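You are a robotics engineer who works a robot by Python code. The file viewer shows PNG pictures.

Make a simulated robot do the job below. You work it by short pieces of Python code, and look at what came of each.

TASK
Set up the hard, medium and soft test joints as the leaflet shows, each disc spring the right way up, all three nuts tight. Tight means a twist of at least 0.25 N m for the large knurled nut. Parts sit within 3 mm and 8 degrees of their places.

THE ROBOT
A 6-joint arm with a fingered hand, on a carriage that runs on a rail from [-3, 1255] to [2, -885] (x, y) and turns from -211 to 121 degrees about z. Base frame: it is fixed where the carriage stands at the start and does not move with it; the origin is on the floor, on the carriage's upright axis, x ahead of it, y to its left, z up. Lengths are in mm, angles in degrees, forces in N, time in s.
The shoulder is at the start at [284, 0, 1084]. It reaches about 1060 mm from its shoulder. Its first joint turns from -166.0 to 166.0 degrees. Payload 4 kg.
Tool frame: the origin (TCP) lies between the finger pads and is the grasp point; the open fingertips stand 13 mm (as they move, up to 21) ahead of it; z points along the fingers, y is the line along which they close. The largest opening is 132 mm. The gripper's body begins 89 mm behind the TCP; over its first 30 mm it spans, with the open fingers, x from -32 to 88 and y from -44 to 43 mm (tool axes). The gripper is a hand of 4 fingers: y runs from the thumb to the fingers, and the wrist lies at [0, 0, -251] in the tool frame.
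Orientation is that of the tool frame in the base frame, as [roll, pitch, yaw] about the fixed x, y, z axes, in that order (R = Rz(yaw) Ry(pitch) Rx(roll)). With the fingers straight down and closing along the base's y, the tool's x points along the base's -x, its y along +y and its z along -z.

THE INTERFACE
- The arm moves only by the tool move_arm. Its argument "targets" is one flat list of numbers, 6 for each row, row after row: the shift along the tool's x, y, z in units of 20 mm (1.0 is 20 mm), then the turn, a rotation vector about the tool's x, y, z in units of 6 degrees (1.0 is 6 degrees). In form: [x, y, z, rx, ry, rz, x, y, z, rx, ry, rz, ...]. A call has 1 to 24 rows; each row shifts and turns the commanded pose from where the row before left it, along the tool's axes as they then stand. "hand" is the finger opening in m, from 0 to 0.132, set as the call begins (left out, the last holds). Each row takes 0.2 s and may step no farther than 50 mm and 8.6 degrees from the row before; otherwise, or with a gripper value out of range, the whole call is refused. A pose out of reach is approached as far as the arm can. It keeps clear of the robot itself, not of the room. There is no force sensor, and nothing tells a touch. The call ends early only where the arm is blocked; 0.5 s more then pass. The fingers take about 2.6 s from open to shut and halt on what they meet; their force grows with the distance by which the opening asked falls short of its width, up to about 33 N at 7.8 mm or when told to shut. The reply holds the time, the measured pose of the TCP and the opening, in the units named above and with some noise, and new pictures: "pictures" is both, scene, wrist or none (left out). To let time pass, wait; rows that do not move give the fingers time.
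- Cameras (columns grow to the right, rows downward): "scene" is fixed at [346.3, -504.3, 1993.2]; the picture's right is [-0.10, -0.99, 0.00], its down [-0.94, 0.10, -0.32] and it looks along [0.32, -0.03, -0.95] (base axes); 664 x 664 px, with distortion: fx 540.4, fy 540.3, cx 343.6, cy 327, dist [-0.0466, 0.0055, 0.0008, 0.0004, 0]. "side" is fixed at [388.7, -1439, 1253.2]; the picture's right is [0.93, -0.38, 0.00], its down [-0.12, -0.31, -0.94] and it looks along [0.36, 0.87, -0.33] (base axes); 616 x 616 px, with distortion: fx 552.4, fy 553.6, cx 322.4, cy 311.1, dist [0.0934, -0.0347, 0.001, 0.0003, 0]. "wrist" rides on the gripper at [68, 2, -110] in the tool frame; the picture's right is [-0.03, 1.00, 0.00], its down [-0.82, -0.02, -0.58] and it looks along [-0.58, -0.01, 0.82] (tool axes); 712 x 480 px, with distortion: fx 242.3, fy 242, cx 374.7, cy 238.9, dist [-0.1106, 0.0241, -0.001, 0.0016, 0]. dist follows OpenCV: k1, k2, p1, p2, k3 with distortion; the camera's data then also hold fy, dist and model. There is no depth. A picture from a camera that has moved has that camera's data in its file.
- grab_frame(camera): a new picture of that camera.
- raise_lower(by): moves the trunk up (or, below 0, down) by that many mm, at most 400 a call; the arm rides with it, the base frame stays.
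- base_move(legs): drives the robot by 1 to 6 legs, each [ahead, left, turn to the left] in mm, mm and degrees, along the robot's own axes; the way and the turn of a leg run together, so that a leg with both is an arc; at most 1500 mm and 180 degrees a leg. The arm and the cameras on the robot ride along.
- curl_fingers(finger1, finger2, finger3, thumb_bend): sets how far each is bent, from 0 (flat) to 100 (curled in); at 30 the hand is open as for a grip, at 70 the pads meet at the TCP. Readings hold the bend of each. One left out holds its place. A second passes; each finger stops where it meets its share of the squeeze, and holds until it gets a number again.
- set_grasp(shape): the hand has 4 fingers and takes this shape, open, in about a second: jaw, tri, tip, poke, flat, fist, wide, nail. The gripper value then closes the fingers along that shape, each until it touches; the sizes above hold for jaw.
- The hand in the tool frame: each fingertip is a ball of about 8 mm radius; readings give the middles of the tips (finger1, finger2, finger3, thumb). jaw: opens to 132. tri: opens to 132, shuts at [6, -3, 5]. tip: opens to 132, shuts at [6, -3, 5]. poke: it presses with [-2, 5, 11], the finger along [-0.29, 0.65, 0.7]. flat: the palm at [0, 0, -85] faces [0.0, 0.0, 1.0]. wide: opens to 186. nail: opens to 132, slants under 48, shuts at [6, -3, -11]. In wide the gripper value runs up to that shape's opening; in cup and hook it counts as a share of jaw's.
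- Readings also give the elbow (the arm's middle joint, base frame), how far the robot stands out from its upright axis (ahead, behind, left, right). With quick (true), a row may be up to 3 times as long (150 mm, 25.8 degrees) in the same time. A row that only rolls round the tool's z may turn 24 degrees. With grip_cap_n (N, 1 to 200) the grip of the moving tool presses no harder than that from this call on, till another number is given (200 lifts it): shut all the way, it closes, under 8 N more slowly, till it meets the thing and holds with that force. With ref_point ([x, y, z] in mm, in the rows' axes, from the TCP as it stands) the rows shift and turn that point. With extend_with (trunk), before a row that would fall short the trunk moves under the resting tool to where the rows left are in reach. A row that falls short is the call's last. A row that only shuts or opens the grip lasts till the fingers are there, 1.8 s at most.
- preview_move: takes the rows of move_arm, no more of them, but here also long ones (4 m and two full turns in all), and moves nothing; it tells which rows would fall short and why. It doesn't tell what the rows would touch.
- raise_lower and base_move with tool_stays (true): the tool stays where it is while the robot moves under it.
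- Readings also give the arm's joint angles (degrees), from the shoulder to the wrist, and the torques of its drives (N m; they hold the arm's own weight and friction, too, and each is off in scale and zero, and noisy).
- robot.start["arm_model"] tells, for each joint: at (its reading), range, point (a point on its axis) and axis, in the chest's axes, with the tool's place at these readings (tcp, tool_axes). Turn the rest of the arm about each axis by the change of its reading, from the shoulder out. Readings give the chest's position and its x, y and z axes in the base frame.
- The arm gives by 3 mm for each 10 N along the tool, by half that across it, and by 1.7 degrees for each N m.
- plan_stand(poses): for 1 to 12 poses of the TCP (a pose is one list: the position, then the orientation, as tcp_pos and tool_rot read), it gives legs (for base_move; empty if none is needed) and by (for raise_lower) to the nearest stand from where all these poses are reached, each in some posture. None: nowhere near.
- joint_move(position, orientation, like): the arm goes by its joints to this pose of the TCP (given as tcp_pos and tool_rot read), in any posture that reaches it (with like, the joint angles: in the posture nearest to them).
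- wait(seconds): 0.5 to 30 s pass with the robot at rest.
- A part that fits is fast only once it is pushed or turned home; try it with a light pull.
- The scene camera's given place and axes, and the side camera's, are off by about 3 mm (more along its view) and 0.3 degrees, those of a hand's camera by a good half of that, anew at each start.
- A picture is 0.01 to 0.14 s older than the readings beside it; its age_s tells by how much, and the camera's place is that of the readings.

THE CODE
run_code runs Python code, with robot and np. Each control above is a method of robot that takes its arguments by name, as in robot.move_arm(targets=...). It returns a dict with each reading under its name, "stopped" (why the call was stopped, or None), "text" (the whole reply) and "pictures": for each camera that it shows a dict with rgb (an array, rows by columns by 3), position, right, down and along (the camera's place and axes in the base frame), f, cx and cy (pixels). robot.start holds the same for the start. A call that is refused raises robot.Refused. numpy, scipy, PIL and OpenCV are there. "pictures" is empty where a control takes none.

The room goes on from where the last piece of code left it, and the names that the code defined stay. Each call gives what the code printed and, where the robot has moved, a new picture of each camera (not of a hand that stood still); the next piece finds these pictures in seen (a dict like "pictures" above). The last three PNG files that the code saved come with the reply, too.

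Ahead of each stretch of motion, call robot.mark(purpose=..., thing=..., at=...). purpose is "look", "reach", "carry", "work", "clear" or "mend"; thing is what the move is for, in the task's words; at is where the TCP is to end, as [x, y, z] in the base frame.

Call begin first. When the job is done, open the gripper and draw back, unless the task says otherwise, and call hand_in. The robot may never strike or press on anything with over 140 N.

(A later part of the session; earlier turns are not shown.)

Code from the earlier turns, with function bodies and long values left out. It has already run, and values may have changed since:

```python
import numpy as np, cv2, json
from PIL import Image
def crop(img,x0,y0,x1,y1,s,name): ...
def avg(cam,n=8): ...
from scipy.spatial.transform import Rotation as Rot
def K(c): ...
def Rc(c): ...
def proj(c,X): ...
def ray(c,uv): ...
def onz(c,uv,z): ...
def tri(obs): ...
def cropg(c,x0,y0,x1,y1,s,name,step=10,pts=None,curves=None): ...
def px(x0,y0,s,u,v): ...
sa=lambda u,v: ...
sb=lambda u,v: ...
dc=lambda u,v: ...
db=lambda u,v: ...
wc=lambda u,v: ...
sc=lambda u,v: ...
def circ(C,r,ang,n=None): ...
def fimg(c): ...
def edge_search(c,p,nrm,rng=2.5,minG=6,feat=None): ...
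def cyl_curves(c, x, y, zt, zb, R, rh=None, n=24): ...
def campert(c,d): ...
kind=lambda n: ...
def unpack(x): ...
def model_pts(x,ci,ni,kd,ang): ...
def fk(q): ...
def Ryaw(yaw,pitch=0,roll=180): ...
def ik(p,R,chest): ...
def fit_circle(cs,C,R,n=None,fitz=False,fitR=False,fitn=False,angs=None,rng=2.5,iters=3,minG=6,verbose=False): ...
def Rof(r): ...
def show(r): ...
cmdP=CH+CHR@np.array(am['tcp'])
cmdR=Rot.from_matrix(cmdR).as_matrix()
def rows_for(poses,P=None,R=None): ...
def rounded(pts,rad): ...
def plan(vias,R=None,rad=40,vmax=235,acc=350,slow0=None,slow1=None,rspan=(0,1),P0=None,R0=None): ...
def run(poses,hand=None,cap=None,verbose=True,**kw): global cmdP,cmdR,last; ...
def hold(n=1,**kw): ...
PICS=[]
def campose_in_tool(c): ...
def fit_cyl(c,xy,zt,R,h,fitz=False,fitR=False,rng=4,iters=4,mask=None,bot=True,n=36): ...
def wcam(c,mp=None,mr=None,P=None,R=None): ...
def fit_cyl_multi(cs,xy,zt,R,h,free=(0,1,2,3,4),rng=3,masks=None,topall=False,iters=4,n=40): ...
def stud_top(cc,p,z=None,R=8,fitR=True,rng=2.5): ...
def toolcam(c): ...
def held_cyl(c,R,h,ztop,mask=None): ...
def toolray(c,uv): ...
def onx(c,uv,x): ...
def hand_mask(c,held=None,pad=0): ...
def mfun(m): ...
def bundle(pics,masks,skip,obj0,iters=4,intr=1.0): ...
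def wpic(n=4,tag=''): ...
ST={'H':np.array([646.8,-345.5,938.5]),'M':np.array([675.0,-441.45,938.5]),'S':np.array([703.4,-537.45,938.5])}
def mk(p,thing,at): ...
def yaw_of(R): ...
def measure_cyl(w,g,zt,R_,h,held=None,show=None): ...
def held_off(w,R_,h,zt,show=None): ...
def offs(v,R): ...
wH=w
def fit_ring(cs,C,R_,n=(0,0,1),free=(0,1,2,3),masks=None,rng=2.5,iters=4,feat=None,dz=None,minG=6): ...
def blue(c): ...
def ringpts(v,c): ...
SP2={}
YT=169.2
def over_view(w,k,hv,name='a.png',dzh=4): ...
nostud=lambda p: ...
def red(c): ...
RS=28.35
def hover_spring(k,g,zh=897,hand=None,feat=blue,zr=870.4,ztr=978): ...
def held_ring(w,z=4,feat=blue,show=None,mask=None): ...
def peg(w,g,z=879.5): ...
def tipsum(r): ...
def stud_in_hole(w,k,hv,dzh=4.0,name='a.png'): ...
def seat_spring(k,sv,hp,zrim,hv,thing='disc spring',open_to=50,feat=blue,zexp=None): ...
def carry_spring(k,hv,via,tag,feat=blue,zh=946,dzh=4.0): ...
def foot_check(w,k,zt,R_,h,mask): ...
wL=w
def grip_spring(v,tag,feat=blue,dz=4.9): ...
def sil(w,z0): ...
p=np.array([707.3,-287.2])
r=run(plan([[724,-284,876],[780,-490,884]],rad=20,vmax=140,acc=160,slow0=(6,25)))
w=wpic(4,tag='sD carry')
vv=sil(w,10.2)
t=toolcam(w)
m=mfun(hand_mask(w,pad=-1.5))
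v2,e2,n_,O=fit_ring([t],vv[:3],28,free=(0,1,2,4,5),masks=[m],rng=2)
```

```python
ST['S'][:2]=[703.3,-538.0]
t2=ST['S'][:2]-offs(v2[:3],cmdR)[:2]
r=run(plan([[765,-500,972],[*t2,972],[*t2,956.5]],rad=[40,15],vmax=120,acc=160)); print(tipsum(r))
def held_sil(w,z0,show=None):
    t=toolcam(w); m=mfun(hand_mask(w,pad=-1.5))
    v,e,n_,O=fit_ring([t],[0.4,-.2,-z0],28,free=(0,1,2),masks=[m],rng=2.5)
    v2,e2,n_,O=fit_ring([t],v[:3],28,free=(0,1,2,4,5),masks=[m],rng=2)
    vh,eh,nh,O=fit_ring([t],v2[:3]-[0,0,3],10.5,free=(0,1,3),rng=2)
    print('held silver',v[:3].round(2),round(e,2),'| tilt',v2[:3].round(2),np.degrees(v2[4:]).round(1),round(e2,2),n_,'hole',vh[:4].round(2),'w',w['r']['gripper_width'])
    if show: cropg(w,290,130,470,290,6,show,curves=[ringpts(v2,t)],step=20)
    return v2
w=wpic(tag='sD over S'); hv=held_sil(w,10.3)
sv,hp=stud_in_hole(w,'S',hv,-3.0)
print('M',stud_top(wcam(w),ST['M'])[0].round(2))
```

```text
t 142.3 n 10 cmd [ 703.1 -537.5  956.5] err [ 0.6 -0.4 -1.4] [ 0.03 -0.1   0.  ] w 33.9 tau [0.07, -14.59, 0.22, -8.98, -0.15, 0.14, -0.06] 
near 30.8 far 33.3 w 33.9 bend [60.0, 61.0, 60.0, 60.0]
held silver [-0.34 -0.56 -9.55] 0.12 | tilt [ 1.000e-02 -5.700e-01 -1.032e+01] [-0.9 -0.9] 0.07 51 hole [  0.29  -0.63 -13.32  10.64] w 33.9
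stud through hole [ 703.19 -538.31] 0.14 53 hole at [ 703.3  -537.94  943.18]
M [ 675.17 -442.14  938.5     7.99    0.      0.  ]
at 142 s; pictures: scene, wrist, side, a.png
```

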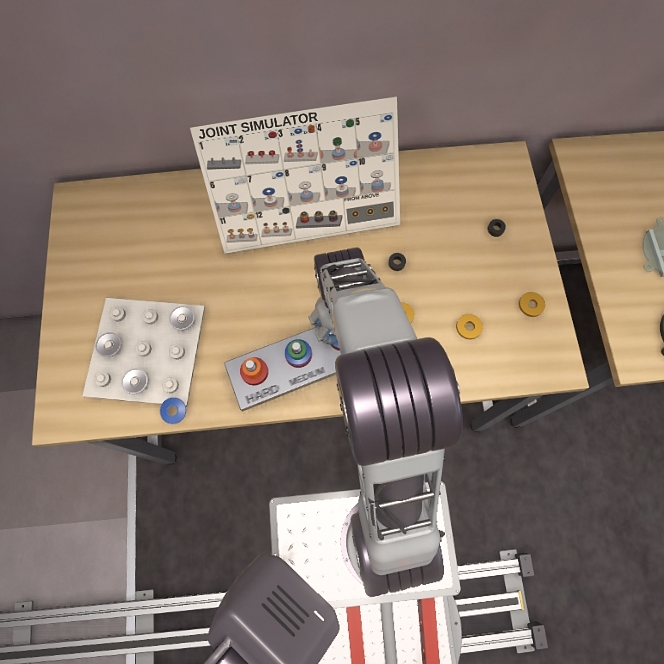

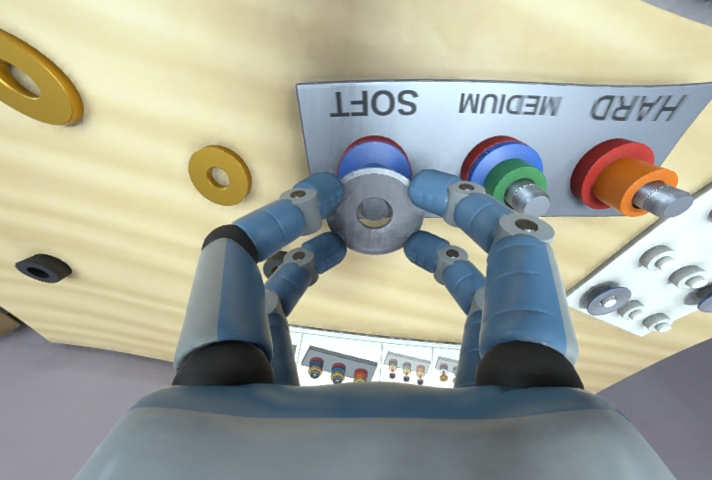

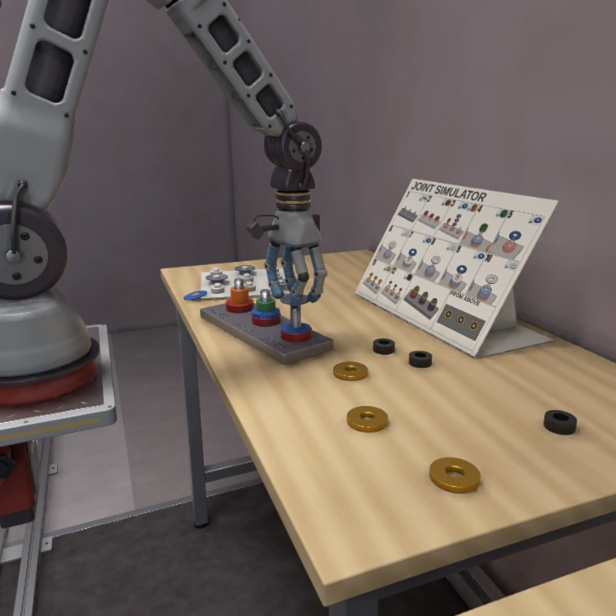

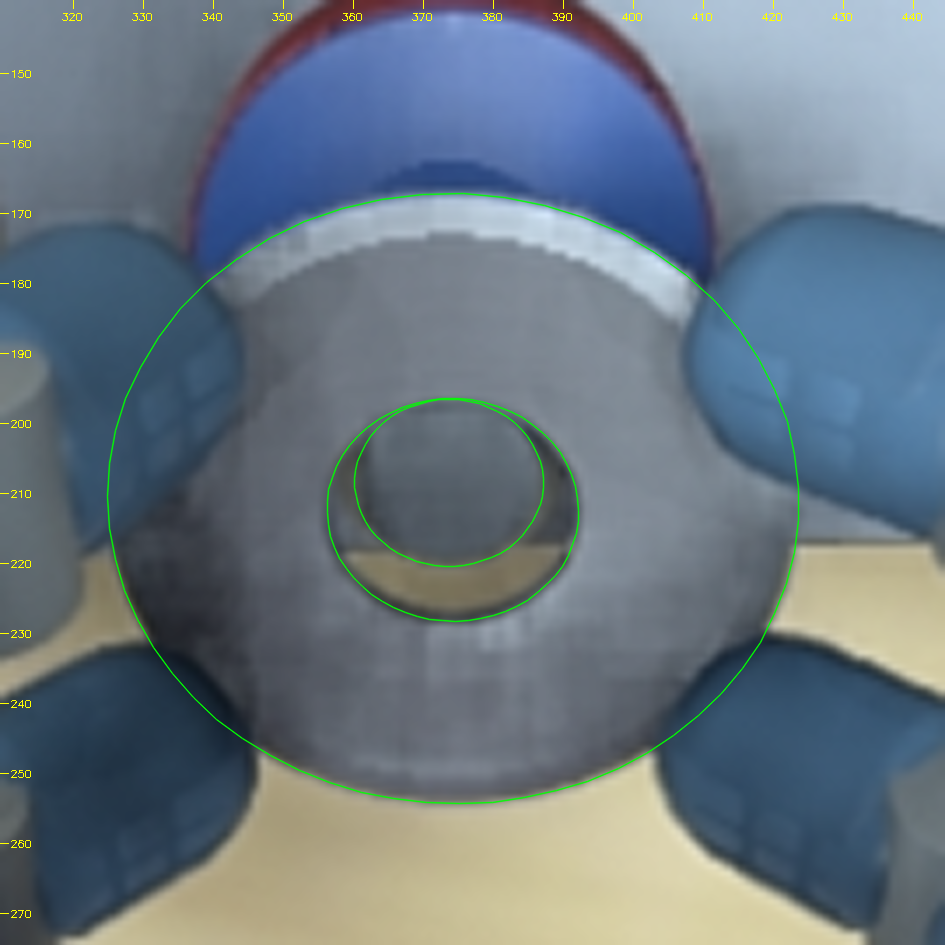

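```python
t2=cmdP[:2]+(sv[:2]-hp[:2])
r=run(plan([[*t2,955],[*t2,909.6]],rad=1,vmax=60,slow0=(12,20))); print(tipsum(r))
w=wpic(2,tag='sD down'); Image.fromarray(w['rgb']).save('c.png')
mk('clear','disc spring',[*t2,965])
r=hold(1,hand=52)
w=wpic(tag='sD released'); cw=wcam(w); mm=mfun(hand_mask(w))
v,e,n_,O=fit_ring([cw],[*ST['S'][:2],898],28,free=(0,1,2),masks=[lambda p:nostud(p)&mm(p)]);print('seated rim',v[:3].round(2),round(e,2))
cropg(w,290,130,470,310,5,'b.png',curves=[ringpts(v,cw)],step=20)
g=np.array([583.3,-166.8]); mk('reach','disc spring',[*g,868])
r=run(plan([[*cmdP[:2],980],[g[0]+20,g[1]-60,975],[*g,950],[*g,897]],Ryaw(YT),rad=[38,40,25],rspan=(.2,.8)))
w=wpic(6,tag='bL hover'); cw=wcam(w); m=mfun(hand_mask(w,pad=-1))
v,e,n_,O=fit_ring([cw],SP2['bL'][:3],RS,n=[*SP2['bL'][4:],1],free=(0,1,2,4,5),masks=[m],feat=blue,rng=4); print(v.round(3),e)
cropg(w,270,90,490,290,5,'a.png',curves=[ringpts(v,cw)],step=20);
```

```text
t 144.1 n 7 cmd [ 703.  -537.8  909.6] err [-0.9 -0.3 -1.1] [ 0.03 -0.1   0.  ] w 33.9 tau [-0.37, -14.8, 0.02, -6.71, -0.06, 0.14, -0.03] 
near 30.8 far 33.4 w 33.9 bend [60.0, 60.0, 60.0, 60.0]
t 145.1 n 1 cmd [ 703.  -537.8  909.6] err [-1.2 -0.2 -1.4] [ 0.03 -0.1   0.  ] w 51.5 tau [0.5, -15.5, -0.1, -7.64, -0.03, 0.11, -0.15] 
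seated rim [ 703.3  -538.31  899.95] 0.1
t 148.4 n 14 cmd [ 583.3 -166.8  897. ] err [-1.1 -0.7 -2. ] [ 0.22  0.06 -0.1 ] w 51.8 tau [0.8, -19.15, -0.18, -8.56, 0.09, 0.01, -0.15] 
[ 5.84794e+02 -1.67760e+02  8.57639e+02  2.83500e+01 -1.93000e-01
  4.00000e-02] 0.02414984717375918
at 148 s; pictures: scene, wrist, side, c.png, b.png, a.png
```

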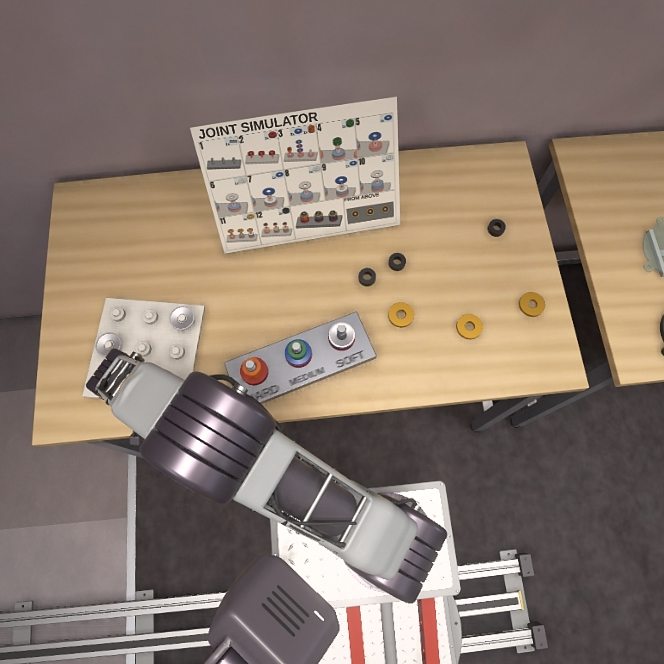

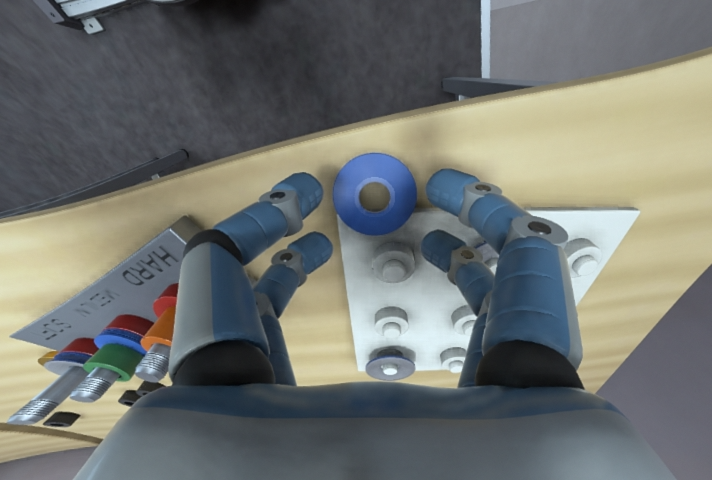

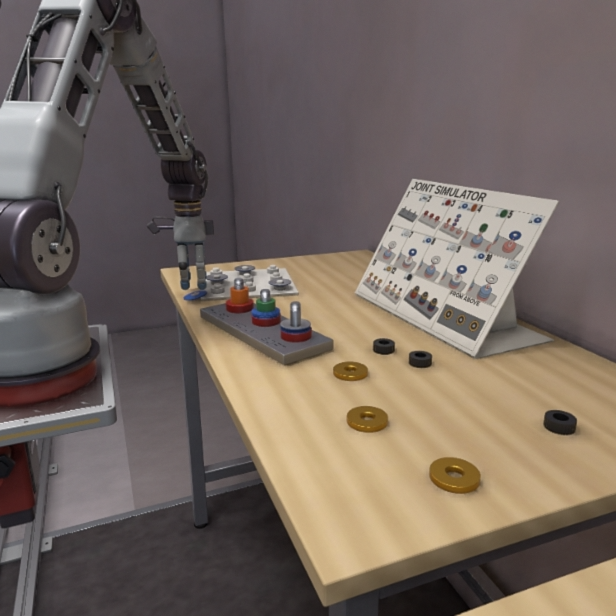

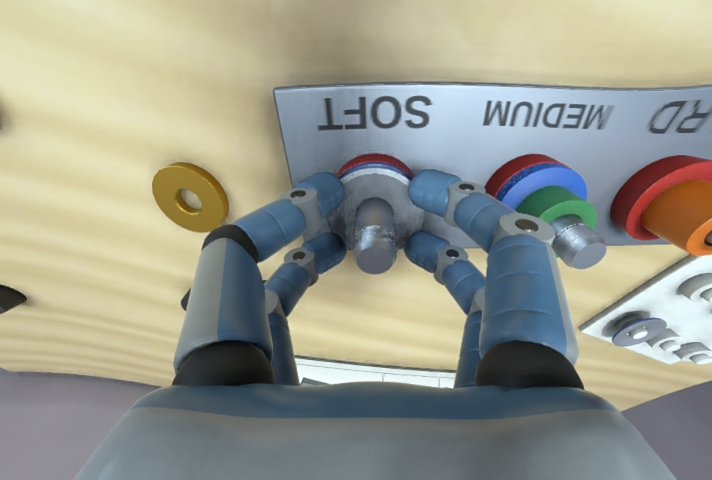

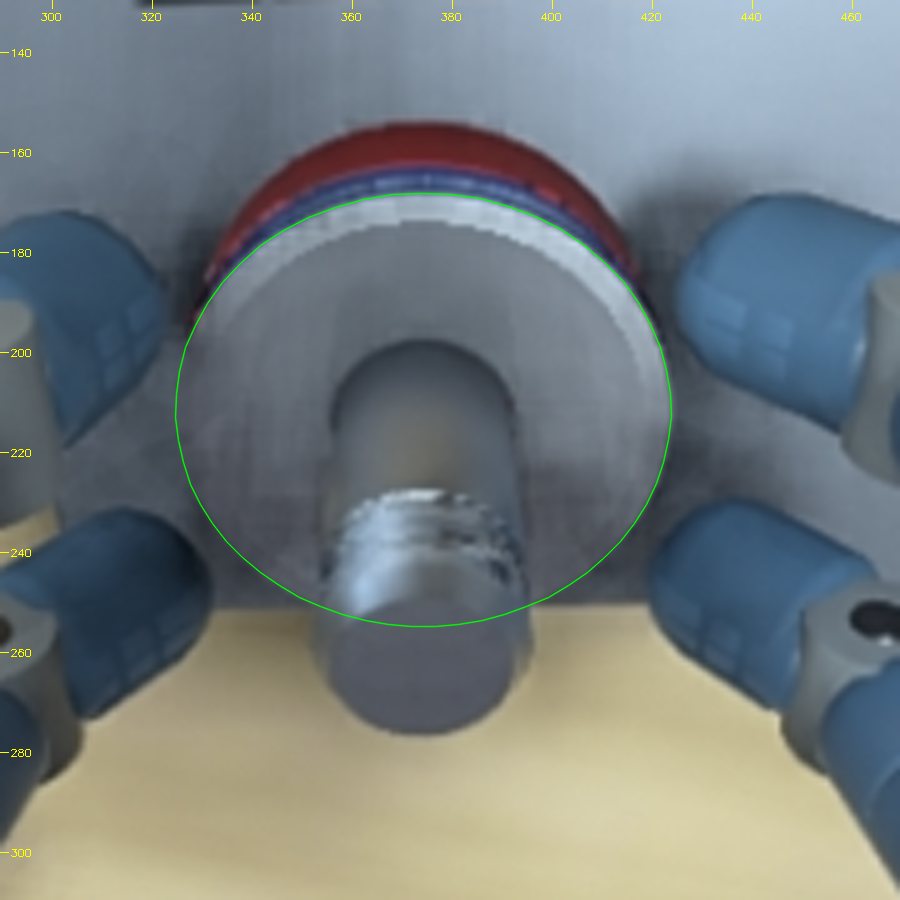

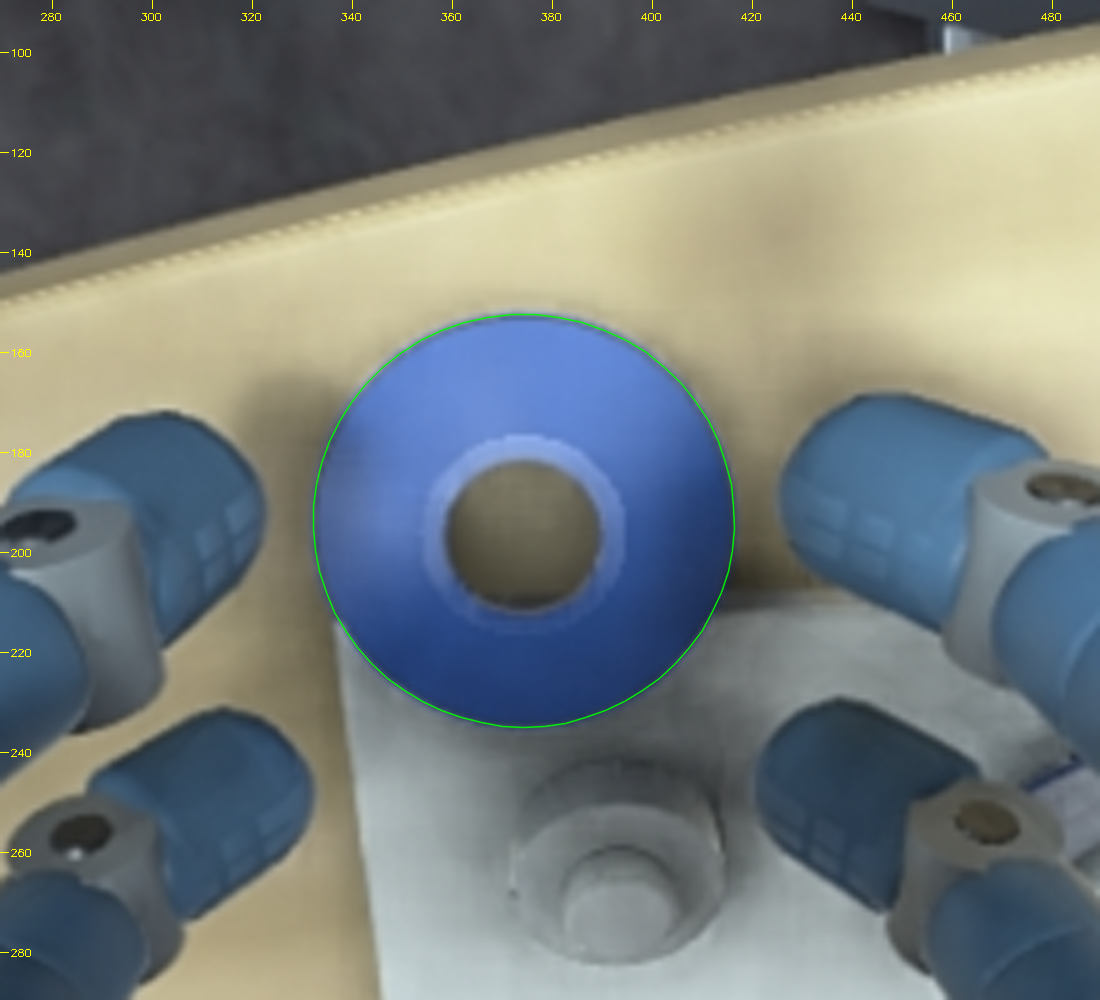

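```python
bL=v.copy()
print('tray edge pts',((onz(cw,[(420,211.5),(470,210.5),(336.5,215),(345,290)],855.7)-bL[:3])@cmdR).round(1))
print('table edge',onz(cw,[(280,148),(380,124),(480,102.5)],851).round(1))
RT=Ryaw(YT)@Rot.from_euler('y',-8,degrees=True).as_matrix(); print(RT[:,2].round(3),RT[:,0].round(3))
```

```text
tray edge pts [[-13.4  32.2   1.9]
 [-13.1  68.2   1.9]
 [-15.  -27.4   1.9]
 [-92.8 -28.6   1.9]]
table edge [[ 541.6 -220.2  851. ]
 [ 541.9 -155.   851. ]
 [ 541.2  -95.3  851. ]]
[ 0.137 -0.026 -0.99 ] [-0.973  0.186 -0.139]
at 148 s; pictures: none, as the robot has not moved
```

```python
get=lambda tag:[q for q in PICS if q['tag']==tag][-1]
wbL=w
i1=cropg(wbL,615,190,655,230,12,None);i2=cropg(wL,415,115,455,155,12,None);i3=cropg(get('b20 grip'),430,120,470,160,12,None)
Image.fromarray(np.hstack([i1,i2,i3])).save('a.png')
i1=cropg(wH,520,30,600,110,7,None); i2=cropg(get('orange over H'),535,50,615,130,7,None)
Image.fromarray(np.hstack([i1,i2])).save('b.png')
cropg(wL,50,60,190,200,7,'c.png');
```

```text
at 148 s; pictures: a.png, b.png, c.png
```

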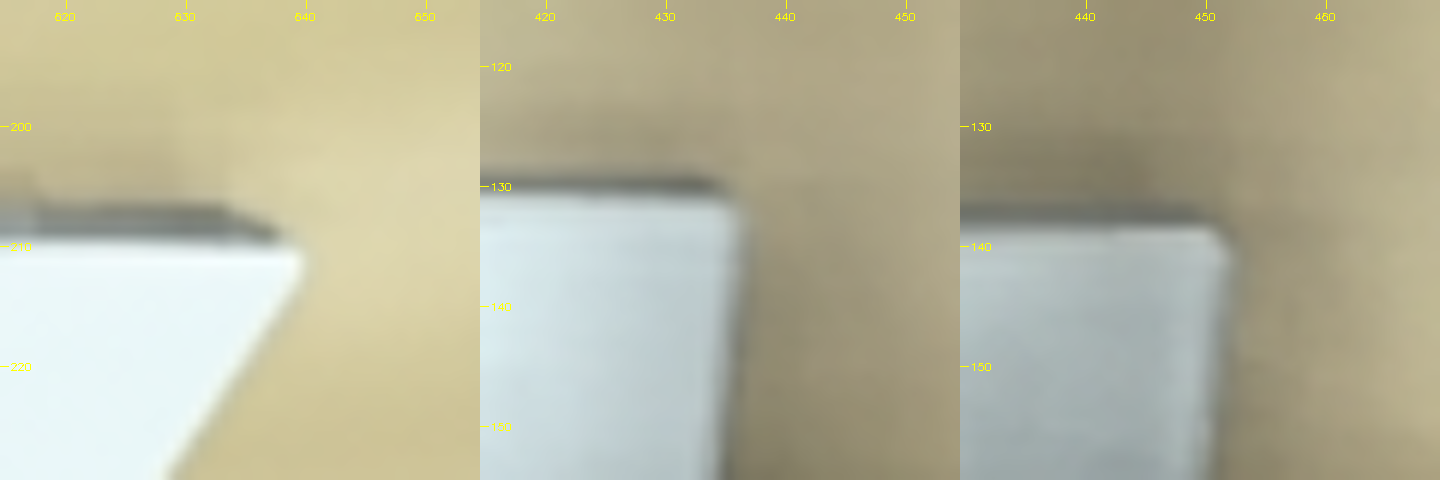

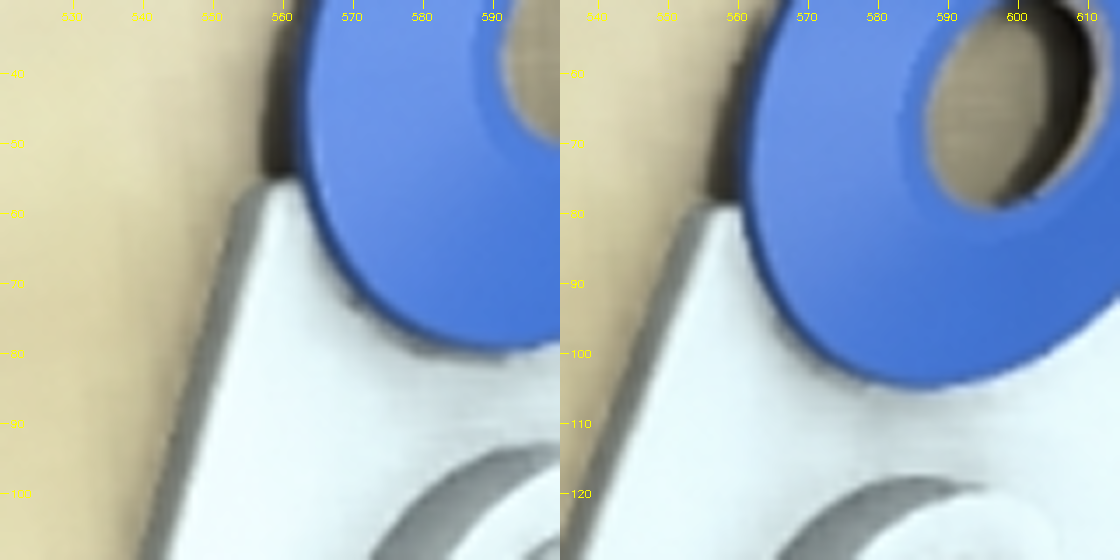

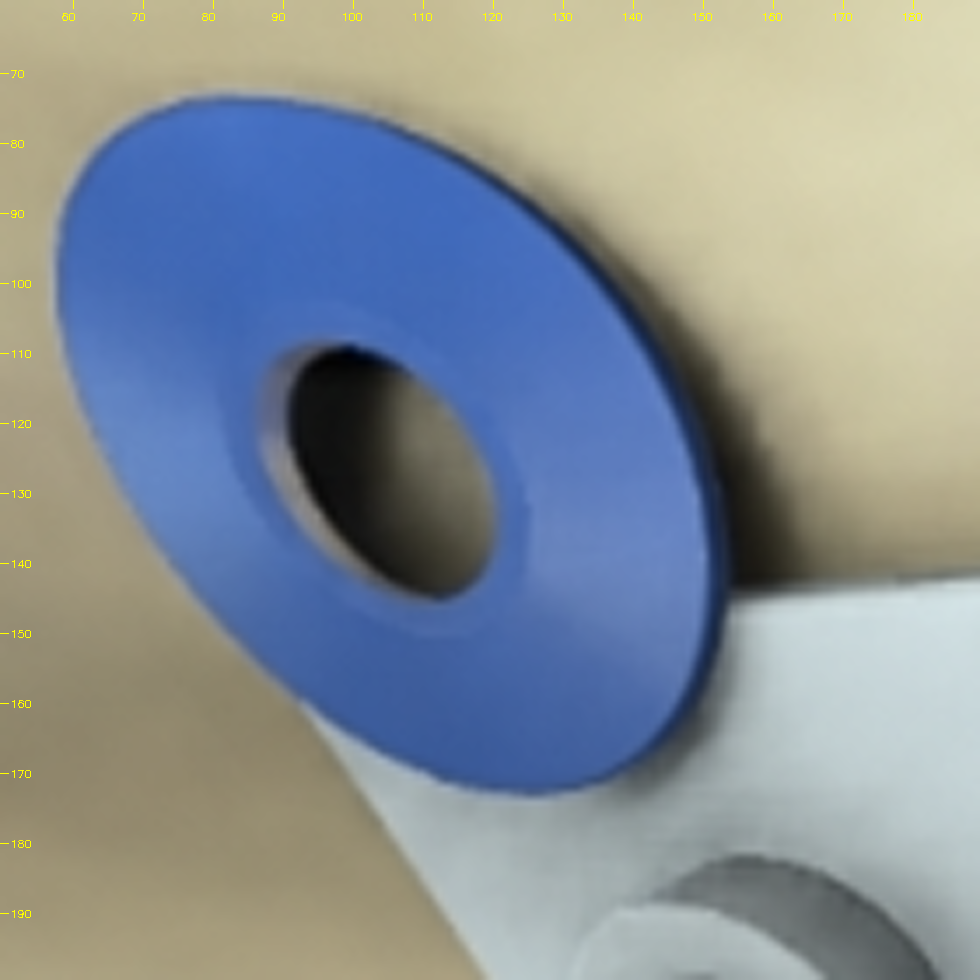

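```python
cbL=wcam(wbL); cL=wcam(wL); cG=wcam(get('b20 grip')); cO=wcam(get('orange over H')); cH=wcam(wH)
X,e=tri([(cbL,np.array([640.3,209.8])),(cL,np.array([436.3,131.0])),(cG,np.array([452.2,138.5]))]); print('top corner',X.round(2),e)
# bottom corner under it
for z in(850,851,852,853): print(z,proj(cbL,[X[0],X[1],z]).round(1))
v,e,n_,O=fit_ring([cbL,cL,cO,cH],bL[:3],RS,n=[*bL[4:],1],free=(0,1,2,3,4,5),masks=[mfun(hand_mask(q)) for q in(wbL,wL,get('orange over H'),wH)],feat=blue); print(v.round(3),e)
v,e,n_,O=fit_ring([cbL,cL],bL[:3],RS,n=[*bL[4:],1],free=(0,1,2,3,4,5),masks=[mfun(hand_mask(q)) for q in(wbL,wL)],feat=blue); print(v.round(3),e)
print('tray edge pts',((onz(cbL,[(420,211.5),(470,210.5),(336.5,215),(345,290)],X[2])-bL[:3])@cmdR).round(1))
```

```text
top corner [633.67  28.5  859.08] [array([ 0.3, -0.4]), array([-0. , -0.1]), array([-0.3,  0.8])]
850 [[630.4 203.9]]
851 [[631.5 204.5]]
852 [[632.6 205.1]]
853 [[633.7 205.7]]
[ 5.83555e+02 -1.67582e+02  8.59395e+02  2.80520e+01 -1.91000e-01
  4.40000e-02] 0.30061550229831097
[ 5.83756e+02 -1.67455e+02  8.59625e+02  2.79900e+01 -1.84000e-01
  4.40000e-02] 0.233479279138685
tray edge pts [[-11.5  31.5  -1.4]
 [-11.3  66.7  -1.4]
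 [-13.1 -26.7  -1.4]
 [-89.1 -27.9  -1.4]]
at 148 s; pictures: none, as the robot has not moved
```

```python
RT=Ryaw(YT)@Rot.from_euler('y',-9.3,degrees=True).as_matrix()
cen=np.array([584.3,-167.6,858.5])
def tcp_for(cen,R,zt,x=-.3): return cen-R@np.array([x,0,zt])
P1=tcp_for(cen,RT,11.0); print(P1)
r=run(plan([P1-RT[:,2]*12,P1],RT,rad=8,vmax=45,slow1=(5,15),rspan=(0,.7)))
def blue_in_tool(w,z0,n=(0,0,1),show='a.png'):
    t=toolcam(w); m=mfun(hand_mask(w,pad=-1.5))
    v,e,n_,O=fit_ring([t],[0.3,0,-z0],RS,n=n,free=(0,1,2),masks=[m],feat=blue,rng=4)
    v,e,n_,O=fit_ring([t],v[:3],RS,n=n,free=(0,1,2,4,5),masks=[m],feat=blue,rng=2.5)
    print('   rim in tool',v[:3].round(2),np.degrees(v[4:]).round(1),round(e,2),n_,tipsum(w['r']))
    if show: cropg(w,280,130,480,290,5,show,curves=[ringpts(v,t)],step=20)
    return v
w=wpic(4,tag='bL low'); vv=blue_in_tool(w,11)
```

```text
[ 582.26303216 -167.2114276   869.30693173]
t 149.5 n 5 cmd [ 582.3 -167.2  869.3] err [-1.4  0.   0.9] [ 0.18 -0.14  0.03] w 52.0 tau [0.38, -17.12, 0.07, -6.79, -0.16, 0.12, -0.04] 
   rim in tool [  0.43   0.1  -13.89] [-2.3  0.1] 0.05 90 near 51.5 far 51.0 w 52.0 bend [54.0, 54.0, 54.0, 54.0]
at 150 s; pictures: scene, wrist, side, a.png
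```

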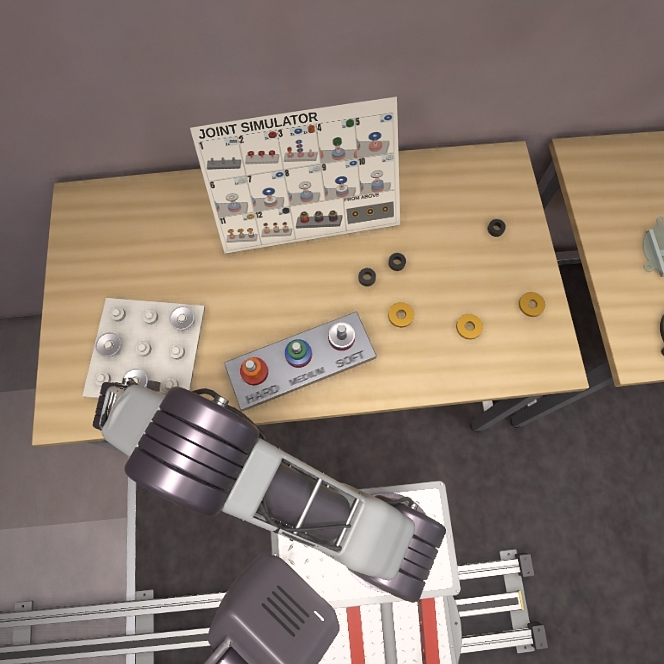

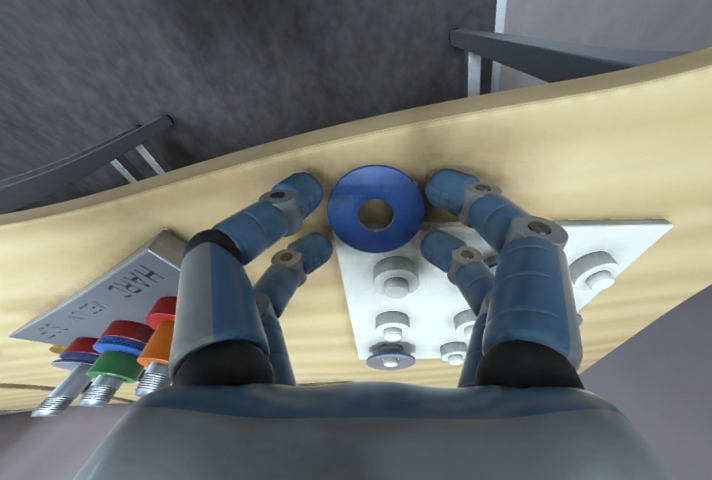

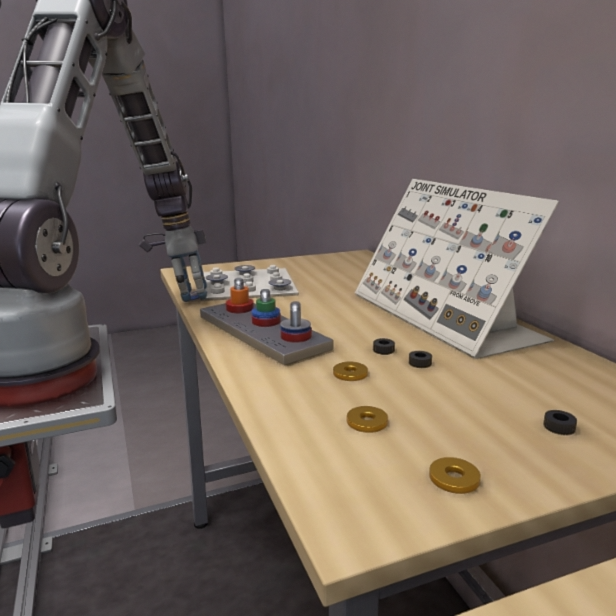

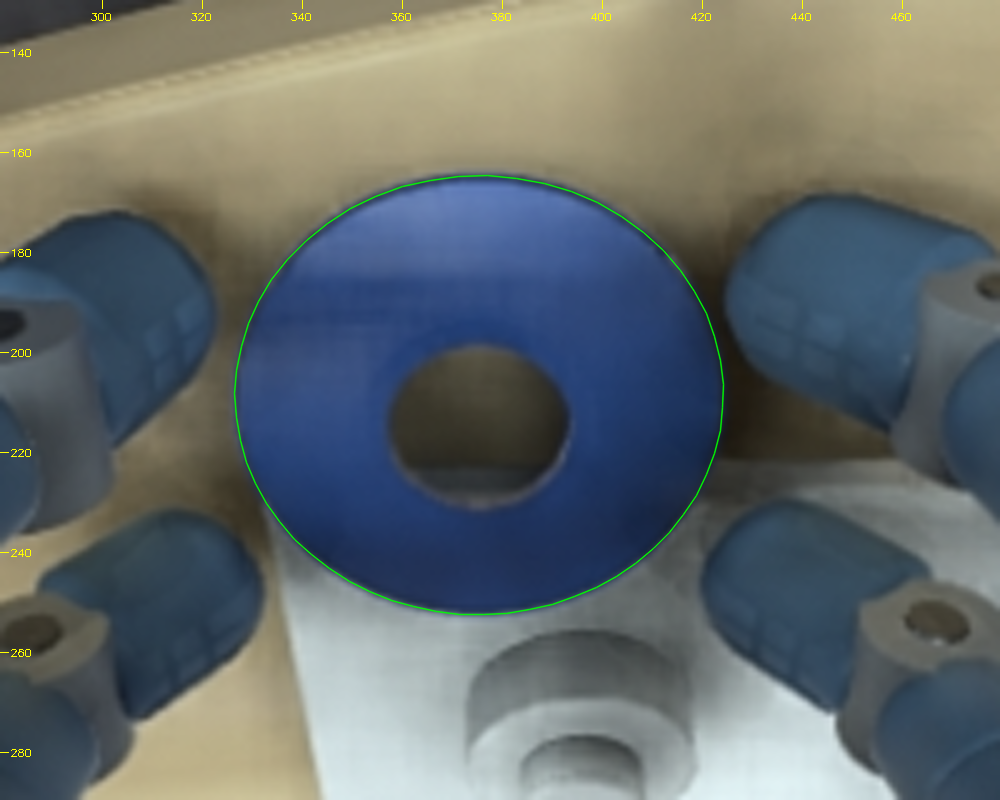

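```python
r=run(plan([cmdP+[0,0,-3.2]],vmax=10))
w=wpic(4,tag='bL low'); vv=blue_in_tool(w,11)
```

```text
t 150.2 n 2 cmd [ 582.3 -167.2  866.1] err [0.1 1.6 3. ] [ 0.7  -0.54 -0.07] w 52.0 tau [0.26, -15.48, -0.1, -4.47, -0.01, 0.33, -0.1] 
   rim in tool [  0.5   -0.51 -12.06] [-1.8  0.7] 0.05 90 near 51.5 far 51.3 w 52.0 bend [54.0, 55.0, 54.0, 54.0]
at 150 s; pictures: scene, wrist, side, a.png
```

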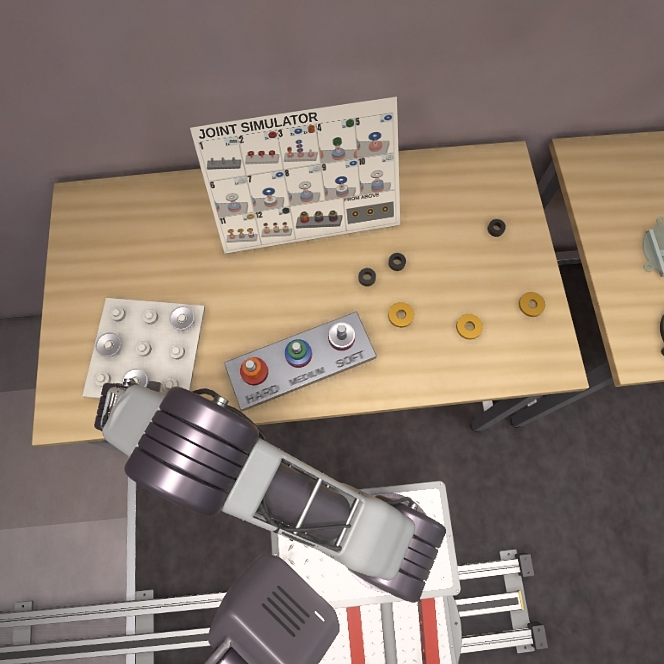

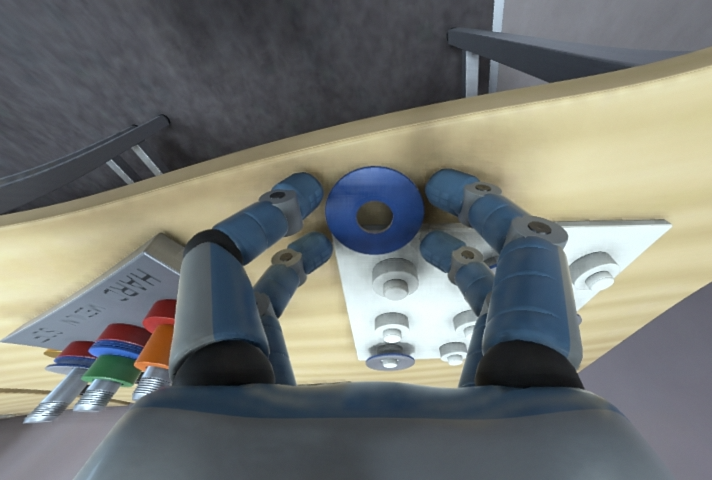

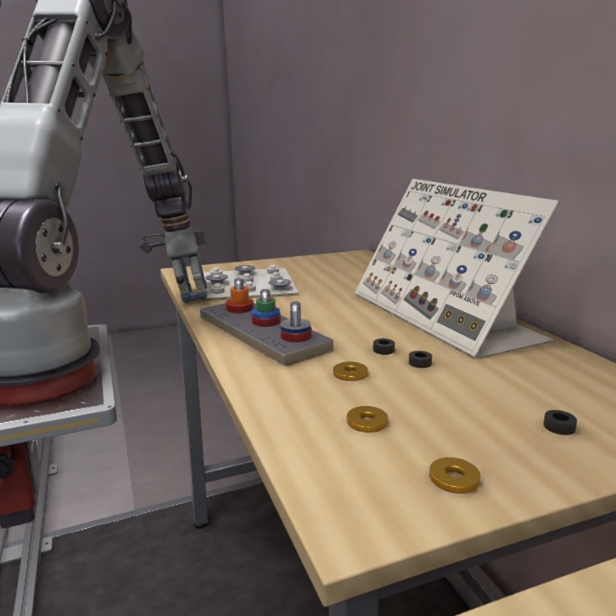

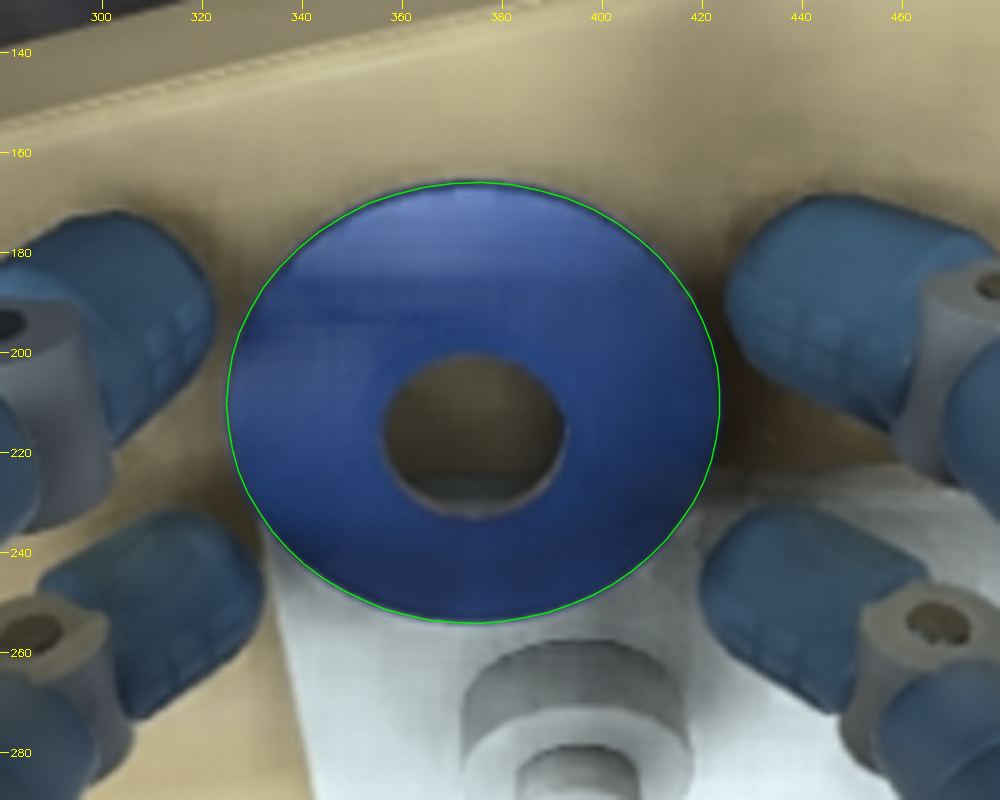

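```python
RT=Ryaw(YT)@Rot.from_euler('y',-11,degrees=True).as_matrix()
ux=np.array([np.cos(np.radians(YT-180)),np.sin(np.radians(YT-180)),0])
P2=np.array([582.3,-167.2,866.8])+ux*2.7
r=run([(cmdP+[0,0,2.0]+ux*.8,Ryaw(YT)@Rot.from_euler('y',-10,degrees=True).as_matrix()),(P2+[0,0,.8],RT),(P2,RT)],hand=49)
w=wpic(4,tag='bL low'); vv=blue_in_tool(w,11,show=None)
r=hold(1,hand=27,cap=4)
w=wpic(4,tag='bL grip'); vv=blue_in_tool(w,11,show='a.png')
mk('carry','disc spring',[703,-538,912])
r=run(plan([cmdP+[0,0,5]],vmax=12))
w=wpic(4,tag='bL lift'); vv=blue_in_tool(w,13,show='b.png')
```

```text
t 151.3 n 3 cmd [ 585.  -167.7  866.8] err [-1.3 -0.1  0.5] [ 0.33 -0.37  0.18] w 47.9 tau [-0.67, -15.46, -0.13, -6.47, -0.07, -0.06, -0.14] 
   rim in tool [-2.810e+00  1.000e-02 -1.109e+01] [-0.5  0.3] 0.05 83 near 47.9 far 46.2 w 47.9 bend [56.0, 57.0, 56.0, 55.0]
t 152.0 n 1 cmd [ 585.  -167.7  866.8] err [0.  1.6 1.2] [ 0.44 -0.29 -0.  ] w 39.7 tau [0.79, -14.53, -0.06, -4.2, -0.05, 0.59, -0.01] 
   rim in tool [ -2.34   0.61 -11.85] [-0.6  0.4] 0.04 69 near 40.5 far 40.3 w 39.7 bend [58.0, 58.0, 57.0, 58.0]
t 153.1 n 3 cmd [ 585.  -167.7  871.8] err [-1.2 -0.1 -1.3] [-0.19  0.04  0.06] w 35.1 tau [-0.03, -19.45, 0.04, -8.4, -0.05, 0.17, -0.14] 
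   rim in tool [ -2.31  -1.85 -12.92] [-0.7 -0.2] 0.05 55 near 33.5 far 29.9 w 35.1 bend [60.0, 63.0, 60.0, 59.0]
at 153 s; pictures: scene, wrist, side, a.png, b.png
```

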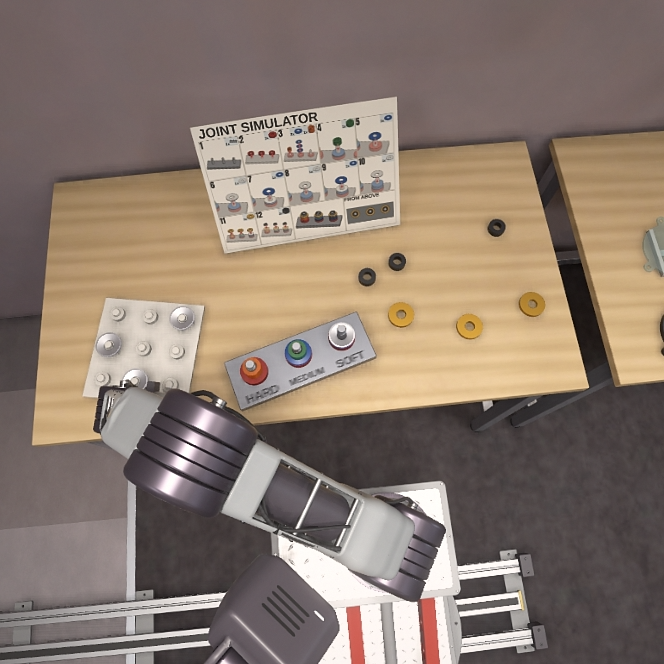

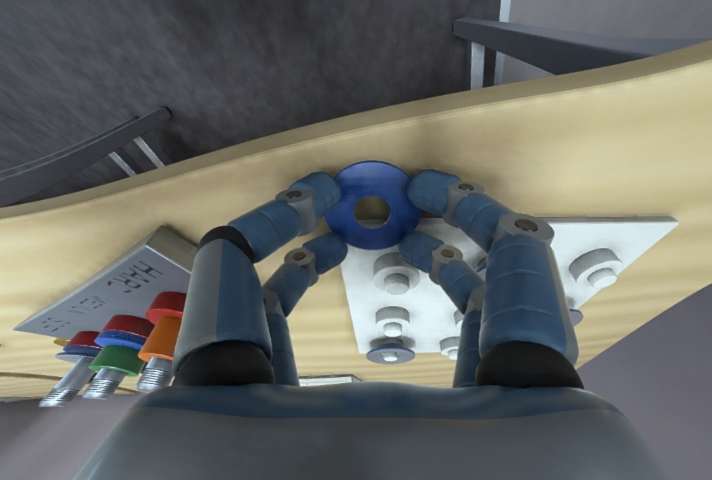

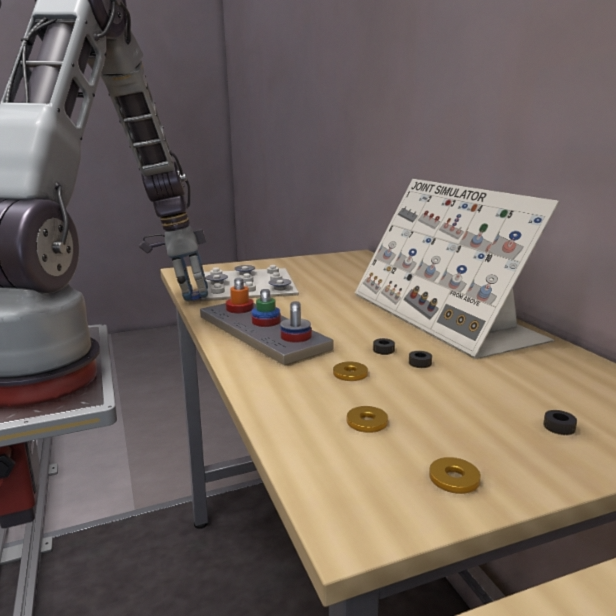

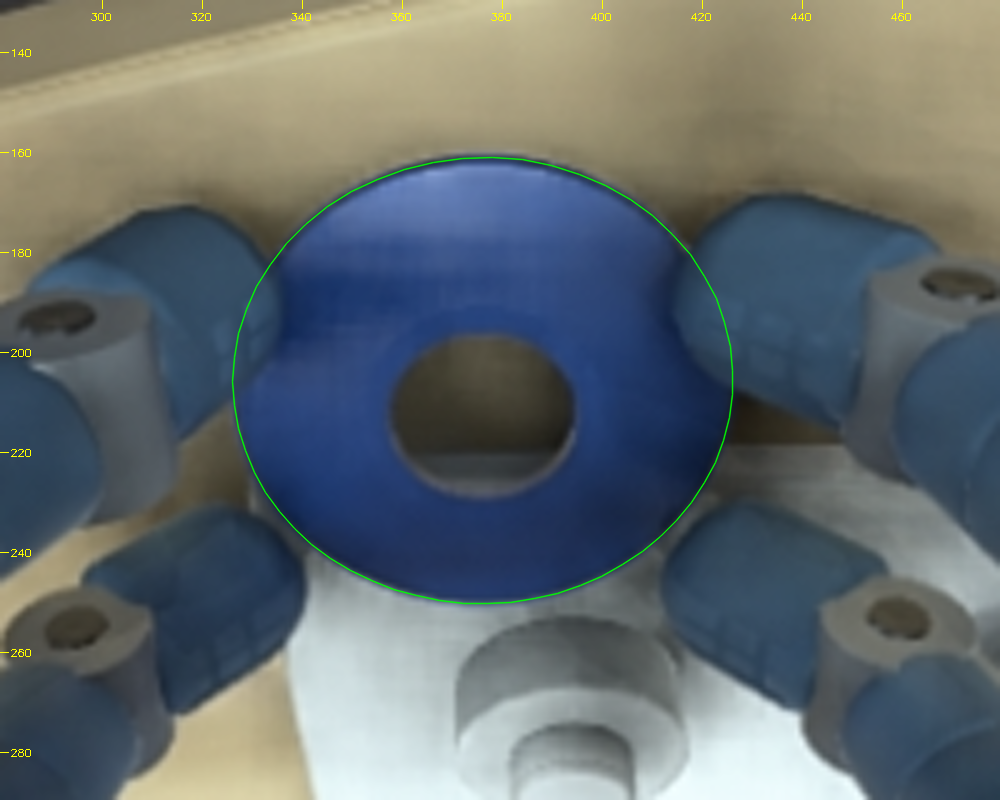

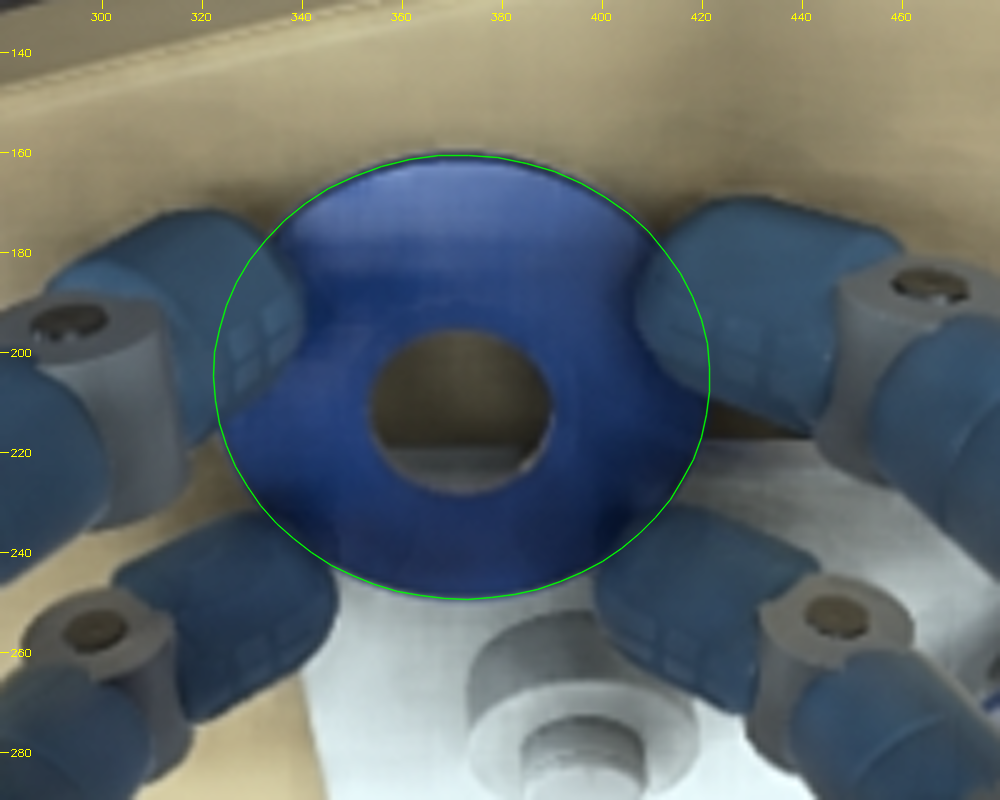

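```python
r=run(plan([cmdP+[1,0,8]],vmax=15))
w=wpic(4,tag='bL lift'); vv=blue_in_tool(w,13,show=None)
last=robot.wait(seconds=1.5)
w=wpic(4,tag='bL lift'); vv=blue_in_tool(w,13,show='a.png')
cropg(avg('side',6),165,265,255,315,12,'b.png');
```

```text
t 154.1 n 3 cmd [ 586.  -167.7  879.8] err [-2.1 -1.  -0.7] [-0.19  0.04  0.06] w 35.1 tau [0.51, -19.11, 0.03, -8.37, -0.17, 0.09, -0.06] 
   rim in tool [ -2.41  -1.83 -13.27] [-0.8 -0.5] 0.05 53 near 33.7 far 28.7 w 35.1 bend [60.0, 63.0, 60.0, 59.0]
   rim in tool [ -2.56  -1.8  -13.28] [-0.9 -0.2] 0.06 53 near 33.7 far 28.7 w 34.8 bend [60.0, 63.0, 61.0, 59.0]
at 156 s; pictures: scene, wrist, side, a.png, b.png
```

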